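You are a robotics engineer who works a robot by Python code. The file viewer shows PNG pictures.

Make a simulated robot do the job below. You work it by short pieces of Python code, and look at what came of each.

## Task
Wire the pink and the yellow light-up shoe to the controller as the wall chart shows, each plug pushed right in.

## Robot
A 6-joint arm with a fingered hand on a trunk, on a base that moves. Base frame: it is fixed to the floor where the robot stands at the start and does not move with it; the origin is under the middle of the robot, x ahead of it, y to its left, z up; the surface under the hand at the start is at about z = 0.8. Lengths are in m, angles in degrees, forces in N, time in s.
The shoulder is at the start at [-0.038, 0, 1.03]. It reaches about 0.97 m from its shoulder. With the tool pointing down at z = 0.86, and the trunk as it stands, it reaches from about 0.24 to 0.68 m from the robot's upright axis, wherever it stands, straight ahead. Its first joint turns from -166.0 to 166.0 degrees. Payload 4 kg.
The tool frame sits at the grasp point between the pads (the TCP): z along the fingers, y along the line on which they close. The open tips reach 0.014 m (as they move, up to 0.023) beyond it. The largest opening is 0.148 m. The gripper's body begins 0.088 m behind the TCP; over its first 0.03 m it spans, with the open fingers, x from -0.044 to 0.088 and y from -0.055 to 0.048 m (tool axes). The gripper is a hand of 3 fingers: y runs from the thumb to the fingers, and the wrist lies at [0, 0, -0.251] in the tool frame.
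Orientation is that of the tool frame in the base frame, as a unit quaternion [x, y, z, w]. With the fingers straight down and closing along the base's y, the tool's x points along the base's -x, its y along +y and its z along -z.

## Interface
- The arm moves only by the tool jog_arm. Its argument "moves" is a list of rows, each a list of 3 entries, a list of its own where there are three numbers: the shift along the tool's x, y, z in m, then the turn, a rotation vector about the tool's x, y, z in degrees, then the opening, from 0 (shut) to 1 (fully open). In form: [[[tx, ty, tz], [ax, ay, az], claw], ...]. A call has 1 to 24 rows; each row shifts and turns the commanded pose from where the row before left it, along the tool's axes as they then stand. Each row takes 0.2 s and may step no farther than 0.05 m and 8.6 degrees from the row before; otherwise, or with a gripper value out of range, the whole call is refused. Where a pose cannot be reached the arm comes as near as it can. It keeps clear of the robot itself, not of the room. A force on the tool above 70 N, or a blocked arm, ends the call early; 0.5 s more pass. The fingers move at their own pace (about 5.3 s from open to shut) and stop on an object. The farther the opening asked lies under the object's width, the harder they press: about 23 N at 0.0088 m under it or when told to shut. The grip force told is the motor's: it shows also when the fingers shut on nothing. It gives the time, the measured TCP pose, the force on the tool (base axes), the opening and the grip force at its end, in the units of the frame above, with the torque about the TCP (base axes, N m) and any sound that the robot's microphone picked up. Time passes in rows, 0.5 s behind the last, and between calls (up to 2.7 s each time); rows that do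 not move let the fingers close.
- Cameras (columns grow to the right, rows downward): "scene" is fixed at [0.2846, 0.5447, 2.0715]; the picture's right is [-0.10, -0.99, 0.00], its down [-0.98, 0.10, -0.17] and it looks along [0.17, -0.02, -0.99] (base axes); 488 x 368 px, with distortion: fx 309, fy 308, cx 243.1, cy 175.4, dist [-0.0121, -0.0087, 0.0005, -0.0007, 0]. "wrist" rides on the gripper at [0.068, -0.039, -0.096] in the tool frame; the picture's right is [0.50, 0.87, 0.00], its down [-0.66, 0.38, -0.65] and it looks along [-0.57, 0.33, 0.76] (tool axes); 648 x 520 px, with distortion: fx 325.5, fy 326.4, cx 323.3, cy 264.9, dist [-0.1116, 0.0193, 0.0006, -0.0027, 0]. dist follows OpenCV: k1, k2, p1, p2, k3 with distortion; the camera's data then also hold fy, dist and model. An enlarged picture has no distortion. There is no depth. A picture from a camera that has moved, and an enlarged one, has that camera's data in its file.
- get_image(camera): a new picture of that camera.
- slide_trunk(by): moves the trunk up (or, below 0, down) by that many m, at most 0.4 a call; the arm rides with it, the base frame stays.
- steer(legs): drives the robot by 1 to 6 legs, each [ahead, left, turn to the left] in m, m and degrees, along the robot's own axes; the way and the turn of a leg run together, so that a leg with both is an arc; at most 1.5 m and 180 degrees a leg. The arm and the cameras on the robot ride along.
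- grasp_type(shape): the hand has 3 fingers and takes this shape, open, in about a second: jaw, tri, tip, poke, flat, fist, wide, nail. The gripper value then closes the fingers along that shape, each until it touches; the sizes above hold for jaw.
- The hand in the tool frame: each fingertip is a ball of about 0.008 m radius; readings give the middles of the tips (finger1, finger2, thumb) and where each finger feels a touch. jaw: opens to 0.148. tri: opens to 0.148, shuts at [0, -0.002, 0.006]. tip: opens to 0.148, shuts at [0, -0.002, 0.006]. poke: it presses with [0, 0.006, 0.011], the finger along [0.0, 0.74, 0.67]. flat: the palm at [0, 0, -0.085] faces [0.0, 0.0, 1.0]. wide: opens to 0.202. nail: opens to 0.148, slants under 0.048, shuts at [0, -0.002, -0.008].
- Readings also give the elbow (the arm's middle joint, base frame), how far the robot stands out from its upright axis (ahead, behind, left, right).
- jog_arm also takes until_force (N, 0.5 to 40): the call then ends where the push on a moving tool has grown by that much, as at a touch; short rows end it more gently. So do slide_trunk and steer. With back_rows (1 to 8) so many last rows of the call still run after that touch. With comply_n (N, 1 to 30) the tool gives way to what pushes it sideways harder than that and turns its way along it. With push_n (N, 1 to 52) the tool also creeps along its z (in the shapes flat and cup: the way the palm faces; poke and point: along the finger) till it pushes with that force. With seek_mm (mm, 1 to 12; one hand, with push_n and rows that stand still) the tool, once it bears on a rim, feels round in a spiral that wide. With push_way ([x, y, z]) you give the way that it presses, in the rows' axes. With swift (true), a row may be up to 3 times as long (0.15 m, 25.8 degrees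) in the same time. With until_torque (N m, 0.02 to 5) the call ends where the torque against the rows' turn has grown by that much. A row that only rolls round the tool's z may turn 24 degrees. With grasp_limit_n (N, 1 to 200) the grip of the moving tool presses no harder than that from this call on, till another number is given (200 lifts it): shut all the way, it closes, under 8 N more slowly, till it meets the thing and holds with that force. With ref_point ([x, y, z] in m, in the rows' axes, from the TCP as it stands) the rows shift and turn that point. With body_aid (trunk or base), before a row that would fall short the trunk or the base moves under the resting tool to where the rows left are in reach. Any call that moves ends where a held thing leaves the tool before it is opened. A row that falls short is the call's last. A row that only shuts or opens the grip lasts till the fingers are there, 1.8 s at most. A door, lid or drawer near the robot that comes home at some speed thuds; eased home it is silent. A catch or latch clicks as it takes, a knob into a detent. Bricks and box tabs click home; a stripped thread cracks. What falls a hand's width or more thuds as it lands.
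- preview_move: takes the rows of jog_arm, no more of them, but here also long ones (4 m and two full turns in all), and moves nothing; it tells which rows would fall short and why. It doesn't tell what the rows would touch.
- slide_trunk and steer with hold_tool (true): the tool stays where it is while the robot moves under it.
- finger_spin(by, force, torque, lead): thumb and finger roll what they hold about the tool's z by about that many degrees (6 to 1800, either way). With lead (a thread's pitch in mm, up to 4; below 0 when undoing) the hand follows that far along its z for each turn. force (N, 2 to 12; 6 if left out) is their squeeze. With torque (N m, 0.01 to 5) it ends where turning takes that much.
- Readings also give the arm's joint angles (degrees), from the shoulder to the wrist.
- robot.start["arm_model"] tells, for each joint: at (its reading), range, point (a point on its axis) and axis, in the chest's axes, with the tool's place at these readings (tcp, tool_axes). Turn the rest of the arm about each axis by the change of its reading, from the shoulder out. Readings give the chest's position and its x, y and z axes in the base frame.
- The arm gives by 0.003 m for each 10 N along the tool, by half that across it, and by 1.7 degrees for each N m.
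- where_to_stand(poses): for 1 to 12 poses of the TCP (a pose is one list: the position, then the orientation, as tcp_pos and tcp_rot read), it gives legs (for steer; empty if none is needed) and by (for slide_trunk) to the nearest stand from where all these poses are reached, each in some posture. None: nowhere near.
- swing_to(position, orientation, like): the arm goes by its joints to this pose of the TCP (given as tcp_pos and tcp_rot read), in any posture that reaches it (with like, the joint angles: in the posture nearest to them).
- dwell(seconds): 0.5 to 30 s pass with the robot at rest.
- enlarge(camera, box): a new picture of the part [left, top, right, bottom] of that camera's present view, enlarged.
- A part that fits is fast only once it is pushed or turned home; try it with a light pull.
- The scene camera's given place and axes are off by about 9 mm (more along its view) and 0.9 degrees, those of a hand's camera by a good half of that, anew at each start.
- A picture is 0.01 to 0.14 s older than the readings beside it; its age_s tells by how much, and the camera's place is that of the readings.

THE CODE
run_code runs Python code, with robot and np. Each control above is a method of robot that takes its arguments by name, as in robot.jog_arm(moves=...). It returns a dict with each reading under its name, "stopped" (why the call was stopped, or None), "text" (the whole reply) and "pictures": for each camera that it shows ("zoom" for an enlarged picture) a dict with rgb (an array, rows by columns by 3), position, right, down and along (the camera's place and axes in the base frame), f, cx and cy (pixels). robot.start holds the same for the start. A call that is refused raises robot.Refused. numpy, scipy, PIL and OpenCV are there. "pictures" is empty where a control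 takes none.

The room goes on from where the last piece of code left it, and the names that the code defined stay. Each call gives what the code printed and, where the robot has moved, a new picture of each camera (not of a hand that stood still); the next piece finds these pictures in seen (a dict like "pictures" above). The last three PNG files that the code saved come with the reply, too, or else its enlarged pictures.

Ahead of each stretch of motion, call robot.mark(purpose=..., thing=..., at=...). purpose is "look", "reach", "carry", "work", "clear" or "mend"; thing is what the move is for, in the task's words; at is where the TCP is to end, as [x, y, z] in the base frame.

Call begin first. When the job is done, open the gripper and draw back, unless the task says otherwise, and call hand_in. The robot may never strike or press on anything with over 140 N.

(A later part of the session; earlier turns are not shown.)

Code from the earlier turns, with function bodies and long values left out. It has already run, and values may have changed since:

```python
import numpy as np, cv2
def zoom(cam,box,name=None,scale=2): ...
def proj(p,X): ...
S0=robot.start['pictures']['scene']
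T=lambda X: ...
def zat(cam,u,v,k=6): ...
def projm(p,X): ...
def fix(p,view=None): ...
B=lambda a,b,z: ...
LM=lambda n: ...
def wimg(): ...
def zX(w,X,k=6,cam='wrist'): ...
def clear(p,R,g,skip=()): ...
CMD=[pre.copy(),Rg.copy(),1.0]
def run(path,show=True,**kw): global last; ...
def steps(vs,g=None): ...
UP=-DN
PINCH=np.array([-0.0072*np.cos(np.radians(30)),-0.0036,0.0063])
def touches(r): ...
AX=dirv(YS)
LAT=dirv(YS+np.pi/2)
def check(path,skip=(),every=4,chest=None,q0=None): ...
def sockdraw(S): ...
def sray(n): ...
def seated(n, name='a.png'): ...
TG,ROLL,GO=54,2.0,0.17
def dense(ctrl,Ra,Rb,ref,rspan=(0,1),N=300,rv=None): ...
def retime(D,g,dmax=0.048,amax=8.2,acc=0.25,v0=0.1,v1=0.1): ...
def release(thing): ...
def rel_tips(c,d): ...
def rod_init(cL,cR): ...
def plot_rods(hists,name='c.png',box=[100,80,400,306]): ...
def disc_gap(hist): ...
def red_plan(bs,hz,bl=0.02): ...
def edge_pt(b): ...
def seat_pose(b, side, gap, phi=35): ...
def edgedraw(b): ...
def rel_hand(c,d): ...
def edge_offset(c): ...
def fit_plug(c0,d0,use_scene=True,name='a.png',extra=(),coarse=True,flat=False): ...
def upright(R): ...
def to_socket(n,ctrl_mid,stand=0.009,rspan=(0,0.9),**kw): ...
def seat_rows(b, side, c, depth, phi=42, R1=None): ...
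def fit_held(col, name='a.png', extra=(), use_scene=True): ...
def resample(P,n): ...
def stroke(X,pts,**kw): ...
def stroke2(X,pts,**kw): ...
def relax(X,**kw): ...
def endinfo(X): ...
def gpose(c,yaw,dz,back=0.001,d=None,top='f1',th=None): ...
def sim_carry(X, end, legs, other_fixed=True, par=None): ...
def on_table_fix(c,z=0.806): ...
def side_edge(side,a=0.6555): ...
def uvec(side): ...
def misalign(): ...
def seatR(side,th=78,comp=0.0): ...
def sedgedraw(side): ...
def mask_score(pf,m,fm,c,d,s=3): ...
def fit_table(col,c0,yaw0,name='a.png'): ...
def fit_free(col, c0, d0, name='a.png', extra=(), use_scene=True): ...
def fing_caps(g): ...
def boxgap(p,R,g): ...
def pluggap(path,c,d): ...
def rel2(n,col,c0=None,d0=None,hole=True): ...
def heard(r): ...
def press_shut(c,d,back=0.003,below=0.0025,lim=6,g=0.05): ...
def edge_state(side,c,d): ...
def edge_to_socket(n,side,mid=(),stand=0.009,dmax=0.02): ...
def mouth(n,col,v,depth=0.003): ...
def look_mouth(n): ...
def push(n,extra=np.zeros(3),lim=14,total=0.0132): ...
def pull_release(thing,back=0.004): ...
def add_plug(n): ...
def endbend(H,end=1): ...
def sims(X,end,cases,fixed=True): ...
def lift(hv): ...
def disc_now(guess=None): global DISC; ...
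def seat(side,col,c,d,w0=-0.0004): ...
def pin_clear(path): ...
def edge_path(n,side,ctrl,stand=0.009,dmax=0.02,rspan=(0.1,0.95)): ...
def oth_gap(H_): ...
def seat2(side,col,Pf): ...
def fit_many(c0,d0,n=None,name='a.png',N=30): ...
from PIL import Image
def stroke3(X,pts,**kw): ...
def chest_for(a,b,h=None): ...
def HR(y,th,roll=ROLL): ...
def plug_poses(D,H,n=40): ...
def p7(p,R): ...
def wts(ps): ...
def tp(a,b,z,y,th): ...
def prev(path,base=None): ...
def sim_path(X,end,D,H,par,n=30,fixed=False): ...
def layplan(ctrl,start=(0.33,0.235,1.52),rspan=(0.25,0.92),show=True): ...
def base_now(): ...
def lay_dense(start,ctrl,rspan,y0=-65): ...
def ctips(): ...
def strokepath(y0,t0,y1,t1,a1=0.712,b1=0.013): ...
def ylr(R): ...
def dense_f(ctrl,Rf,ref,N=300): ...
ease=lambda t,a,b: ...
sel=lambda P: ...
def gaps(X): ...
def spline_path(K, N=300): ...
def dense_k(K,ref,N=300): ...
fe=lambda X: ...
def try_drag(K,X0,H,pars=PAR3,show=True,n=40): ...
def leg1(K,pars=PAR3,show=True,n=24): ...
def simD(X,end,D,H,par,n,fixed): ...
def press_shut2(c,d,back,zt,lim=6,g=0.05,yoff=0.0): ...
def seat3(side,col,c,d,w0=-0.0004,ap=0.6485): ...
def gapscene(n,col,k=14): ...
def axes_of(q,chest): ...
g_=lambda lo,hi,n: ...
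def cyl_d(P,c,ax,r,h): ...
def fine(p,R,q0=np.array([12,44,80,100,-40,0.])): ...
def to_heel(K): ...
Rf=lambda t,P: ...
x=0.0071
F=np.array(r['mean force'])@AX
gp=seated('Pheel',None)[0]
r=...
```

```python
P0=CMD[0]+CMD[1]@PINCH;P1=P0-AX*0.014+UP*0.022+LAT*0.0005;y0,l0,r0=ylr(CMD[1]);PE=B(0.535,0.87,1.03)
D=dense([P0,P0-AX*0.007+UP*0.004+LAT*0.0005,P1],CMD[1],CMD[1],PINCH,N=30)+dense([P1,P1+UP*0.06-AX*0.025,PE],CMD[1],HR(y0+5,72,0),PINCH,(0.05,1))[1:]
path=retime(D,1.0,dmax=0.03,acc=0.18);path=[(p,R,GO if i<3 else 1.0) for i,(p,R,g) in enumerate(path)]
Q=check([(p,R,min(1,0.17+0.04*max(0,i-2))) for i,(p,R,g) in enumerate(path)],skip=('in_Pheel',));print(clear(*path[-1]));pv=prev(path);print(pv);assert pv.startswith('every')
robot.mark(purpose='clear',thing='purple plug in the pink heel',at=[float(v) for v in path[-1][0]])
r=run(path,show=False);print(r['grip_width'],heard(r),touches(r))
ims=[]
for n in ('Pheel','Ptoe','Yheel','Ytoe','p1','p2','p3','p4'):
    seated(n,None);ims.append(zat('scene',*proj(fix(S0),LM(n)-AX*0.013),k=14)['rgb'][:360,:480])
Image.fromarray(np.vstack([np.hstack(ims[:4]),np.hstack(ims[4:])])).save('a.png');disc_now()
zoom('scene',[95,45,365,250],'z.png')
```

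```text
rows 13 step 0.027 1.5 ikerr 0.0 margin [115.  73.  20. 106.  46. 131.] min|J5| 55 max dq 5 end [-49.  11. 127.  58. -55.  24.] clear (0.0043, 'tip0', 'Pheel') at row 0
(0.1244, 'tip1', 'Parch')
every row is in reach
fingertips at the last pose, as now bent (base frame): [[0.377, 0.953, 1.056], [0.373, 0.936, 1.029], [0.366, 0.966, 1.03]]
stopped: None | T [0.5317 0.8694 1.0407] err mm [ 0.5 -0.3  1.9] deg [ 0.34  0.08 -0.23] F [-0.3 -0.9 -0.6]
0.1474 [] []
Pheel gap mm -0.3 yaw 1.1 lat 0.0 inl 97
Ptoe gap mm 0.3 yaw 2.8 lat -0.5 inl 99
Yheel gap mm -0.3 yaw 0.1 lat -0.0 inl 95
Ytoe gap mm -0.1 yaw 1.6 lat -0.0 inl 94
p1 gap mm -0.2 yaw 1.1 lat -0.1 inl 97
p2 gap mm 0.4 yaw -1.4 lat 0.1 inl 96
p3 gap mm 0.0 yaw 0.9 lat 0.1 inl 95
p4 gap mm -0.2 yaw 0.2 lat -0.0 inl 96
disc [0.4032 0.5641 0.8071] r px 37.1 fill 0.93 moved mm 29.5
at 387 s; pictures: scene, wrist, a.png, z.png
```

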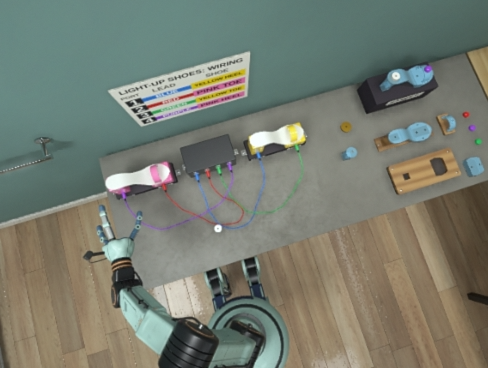

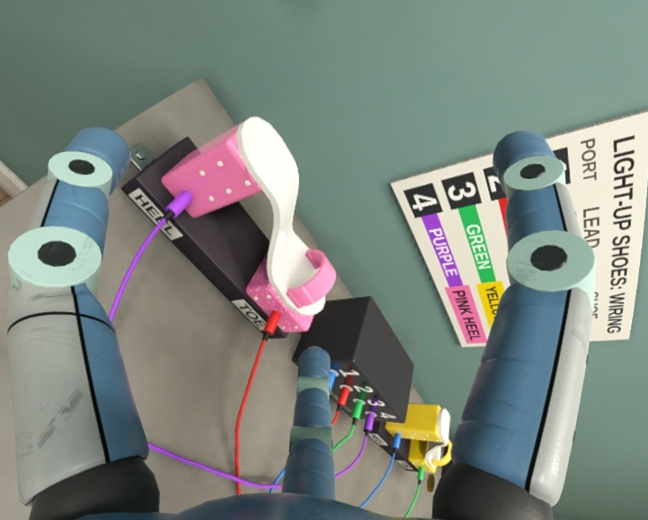

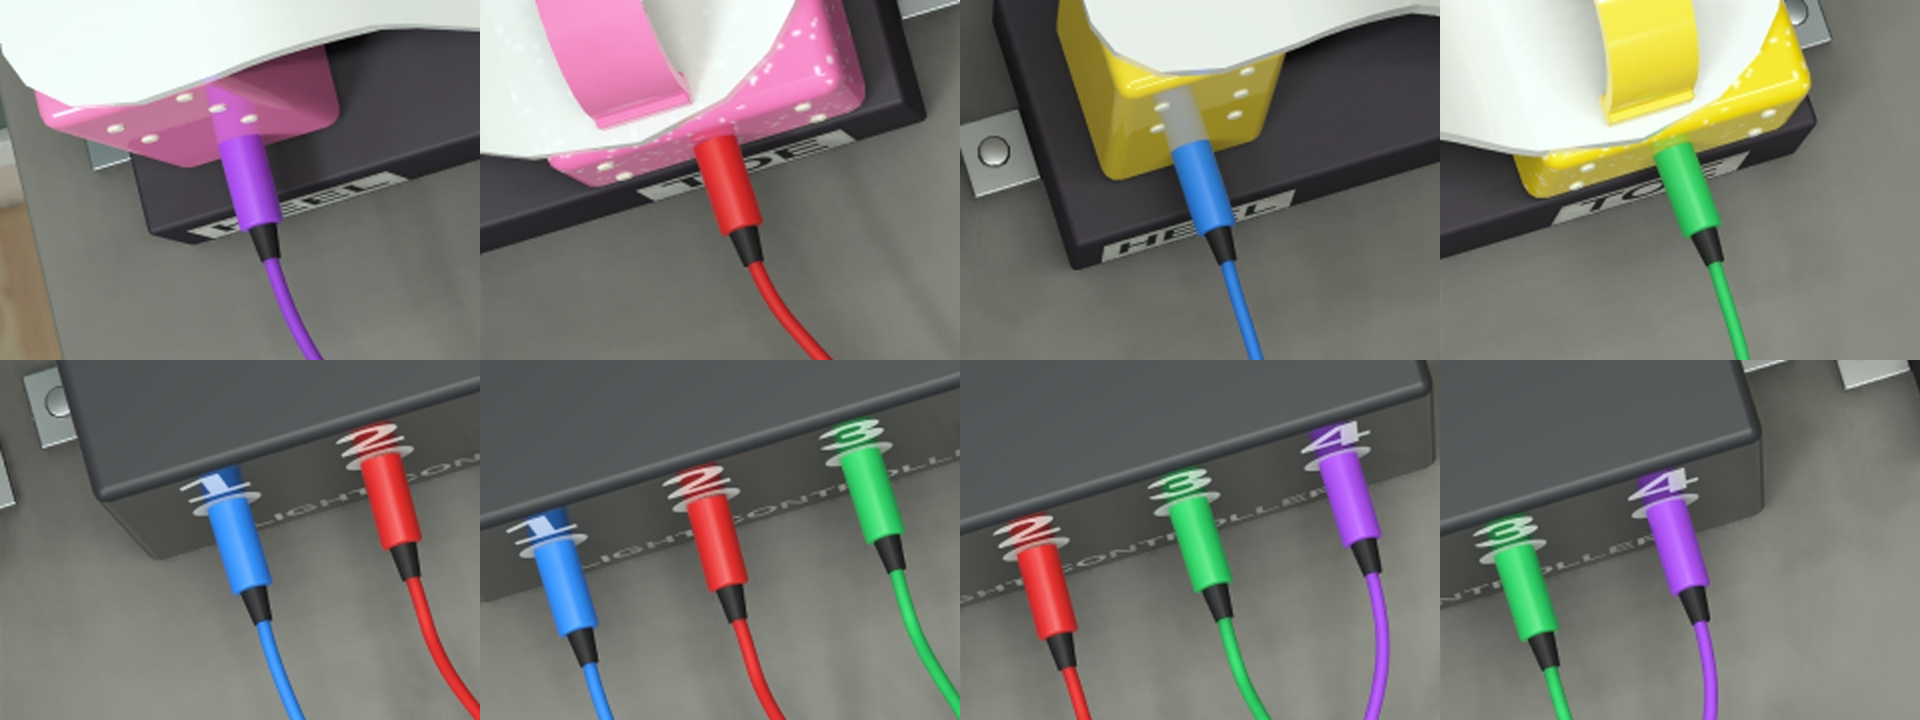

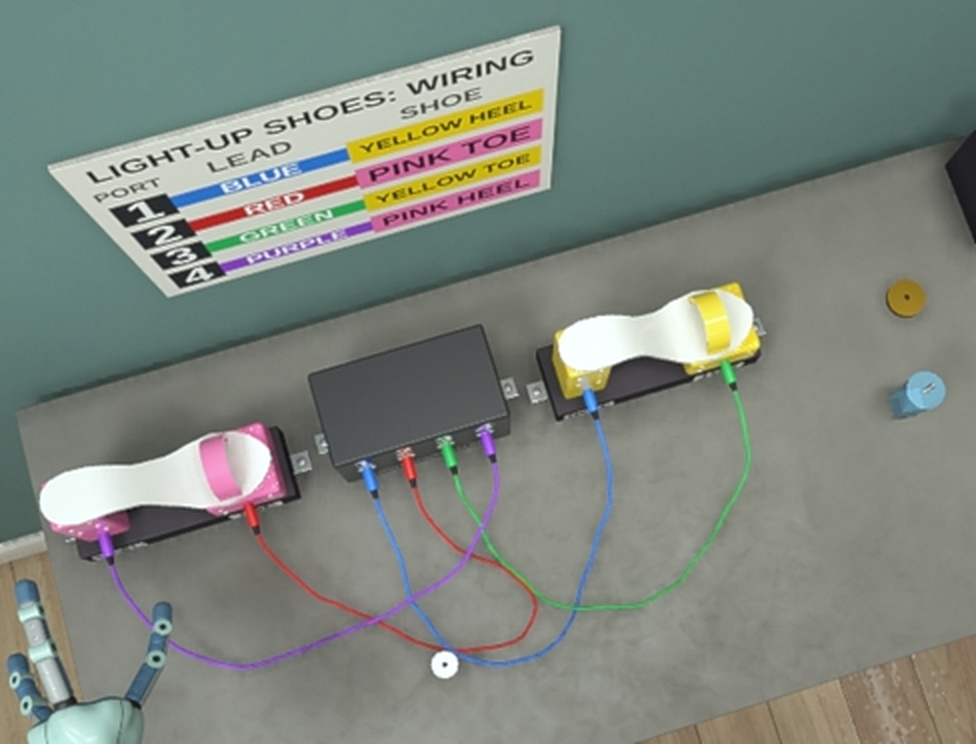

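```python
from scipy.ndimage import map_coordinates
for n in ('p1','p2','p3','p4','Ptoe','Ytoe','Pheel','Yheel'):
    S=LM(n);zs=zat('scene',*proj(fix(S0),S-AX*0.015),k=14);so,sd=sray(n);pfs=fix(zs);pfs['position']=pfs['position']-(so+sd*((S-so)@sd)-S)
    t=np.arange(0.015,0.042,0.00005);g=zs['rgb'].max(2).astype(float);o=[]
    for l in (-0.001,0,0.001):
        uv=projm(pfs,S-np.outer(t,AX)+LAT*l);o.append(map_coordinates(g,[uv[:,1],uv[:,0]],order=1))
    o=np.mean(o,0);hi=np.median(o[(t>0.019)&(t<0.023)]);lo=np.median(o[(t>0.028)&(t<0.032)]);i=np.nonzero((o<(hi+lo)/2)&(t>0.021))[0][0];print(n,'rear of the body, mm from the socket: %.2f'%(t[i]*1000))
now=robot.get_image(camera='scene')['pictures']['scene']['rgb']
cr=lambda im:cv2.resize(np.asarray(im).astype(np.uint8)[50:210,320:488],None,fx=5,fy=5,interpolation=cv2.INTER_CUBIC)
Image.fromarray(np.hstack([cr(S0['rgb']),cr(now)])).save('b.png')
w=wimg();a=zX(w,LM('p2')-AX*0.01,k=6);b=zX(w,LM('Ptoe')-AX*0.01,k=6);Image.fromarray(cv2.resize(np.hstack([a['rgb'],b['rgb']]),None,fx=1.4,fy=1.4,interpolation=cv2.INTER_CUBIC)).save('a.png')
```

```text
p1 rear of the body, mm from the socket: 25.25
p2 rear of the body, mm from the socket: 25.60
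p3 rear of the body, mm from the socket: 25.05
p4 rear of the body, mm from the socket: 24.75
Ptoe rear of the body, mm from the socket: 25.60
Ytoe rear of the body, mm from the socket: 25.30
Pheel rear of the body, mm from the socket: 25.20
Yheel rear of the body, mm from the socket: 24.95
at 387 s; pictures: b.png, a.png
```

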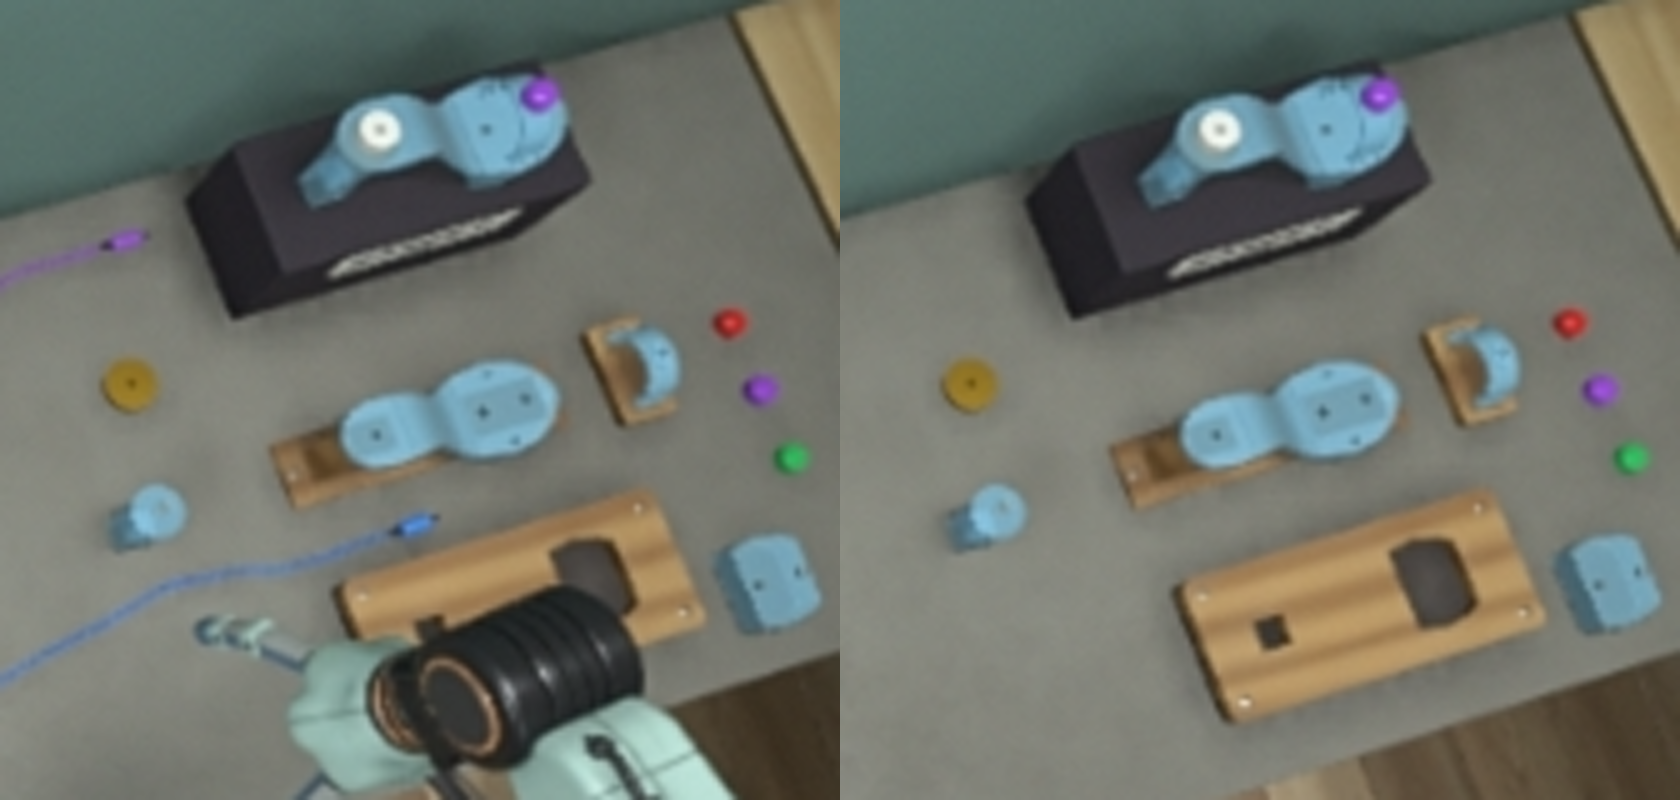

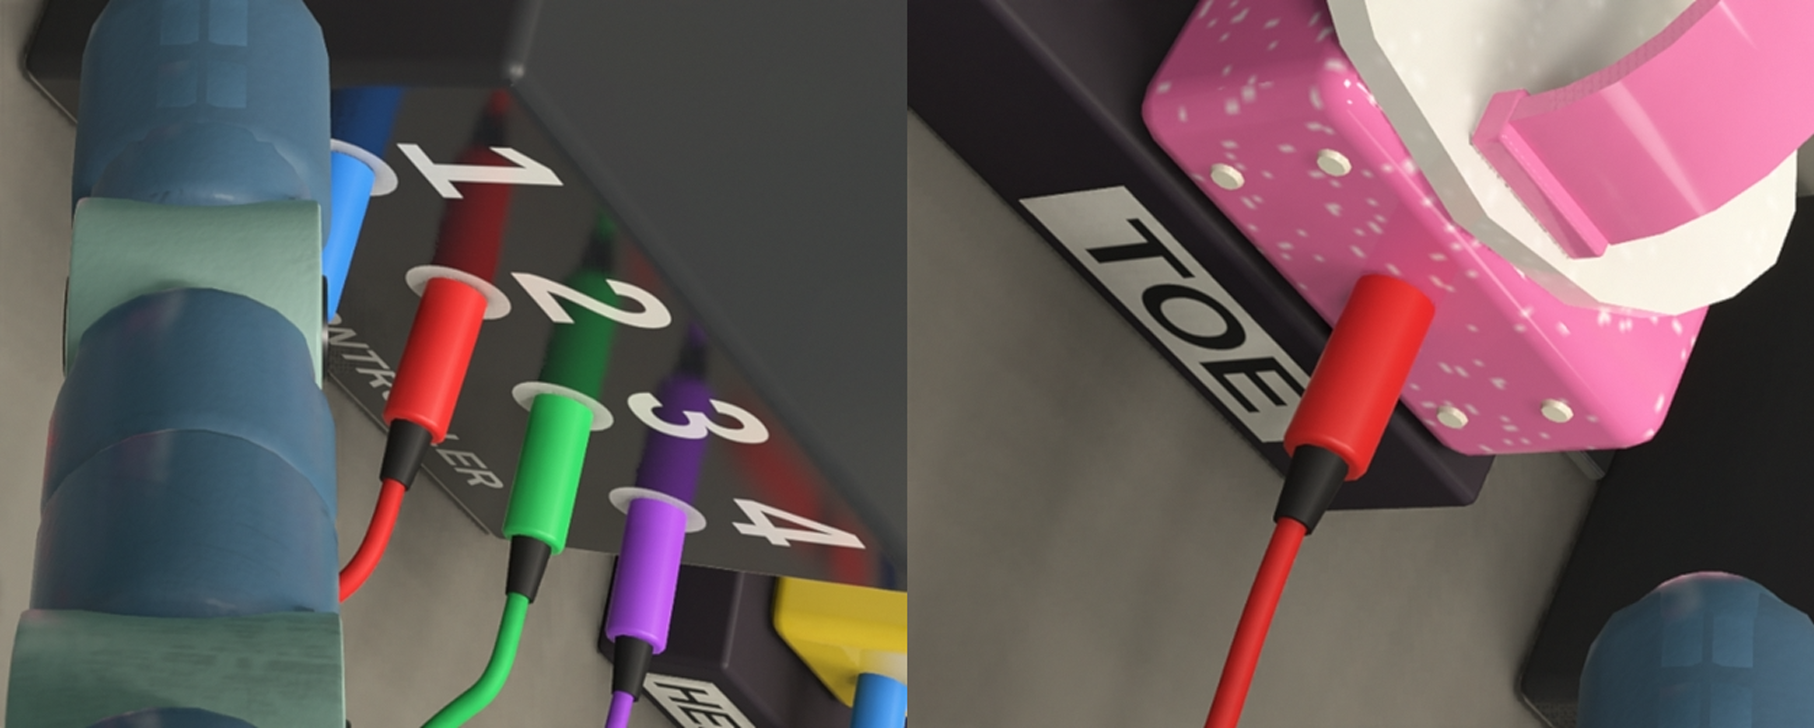

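Request:
hand_in()

```text
Handed in.
```

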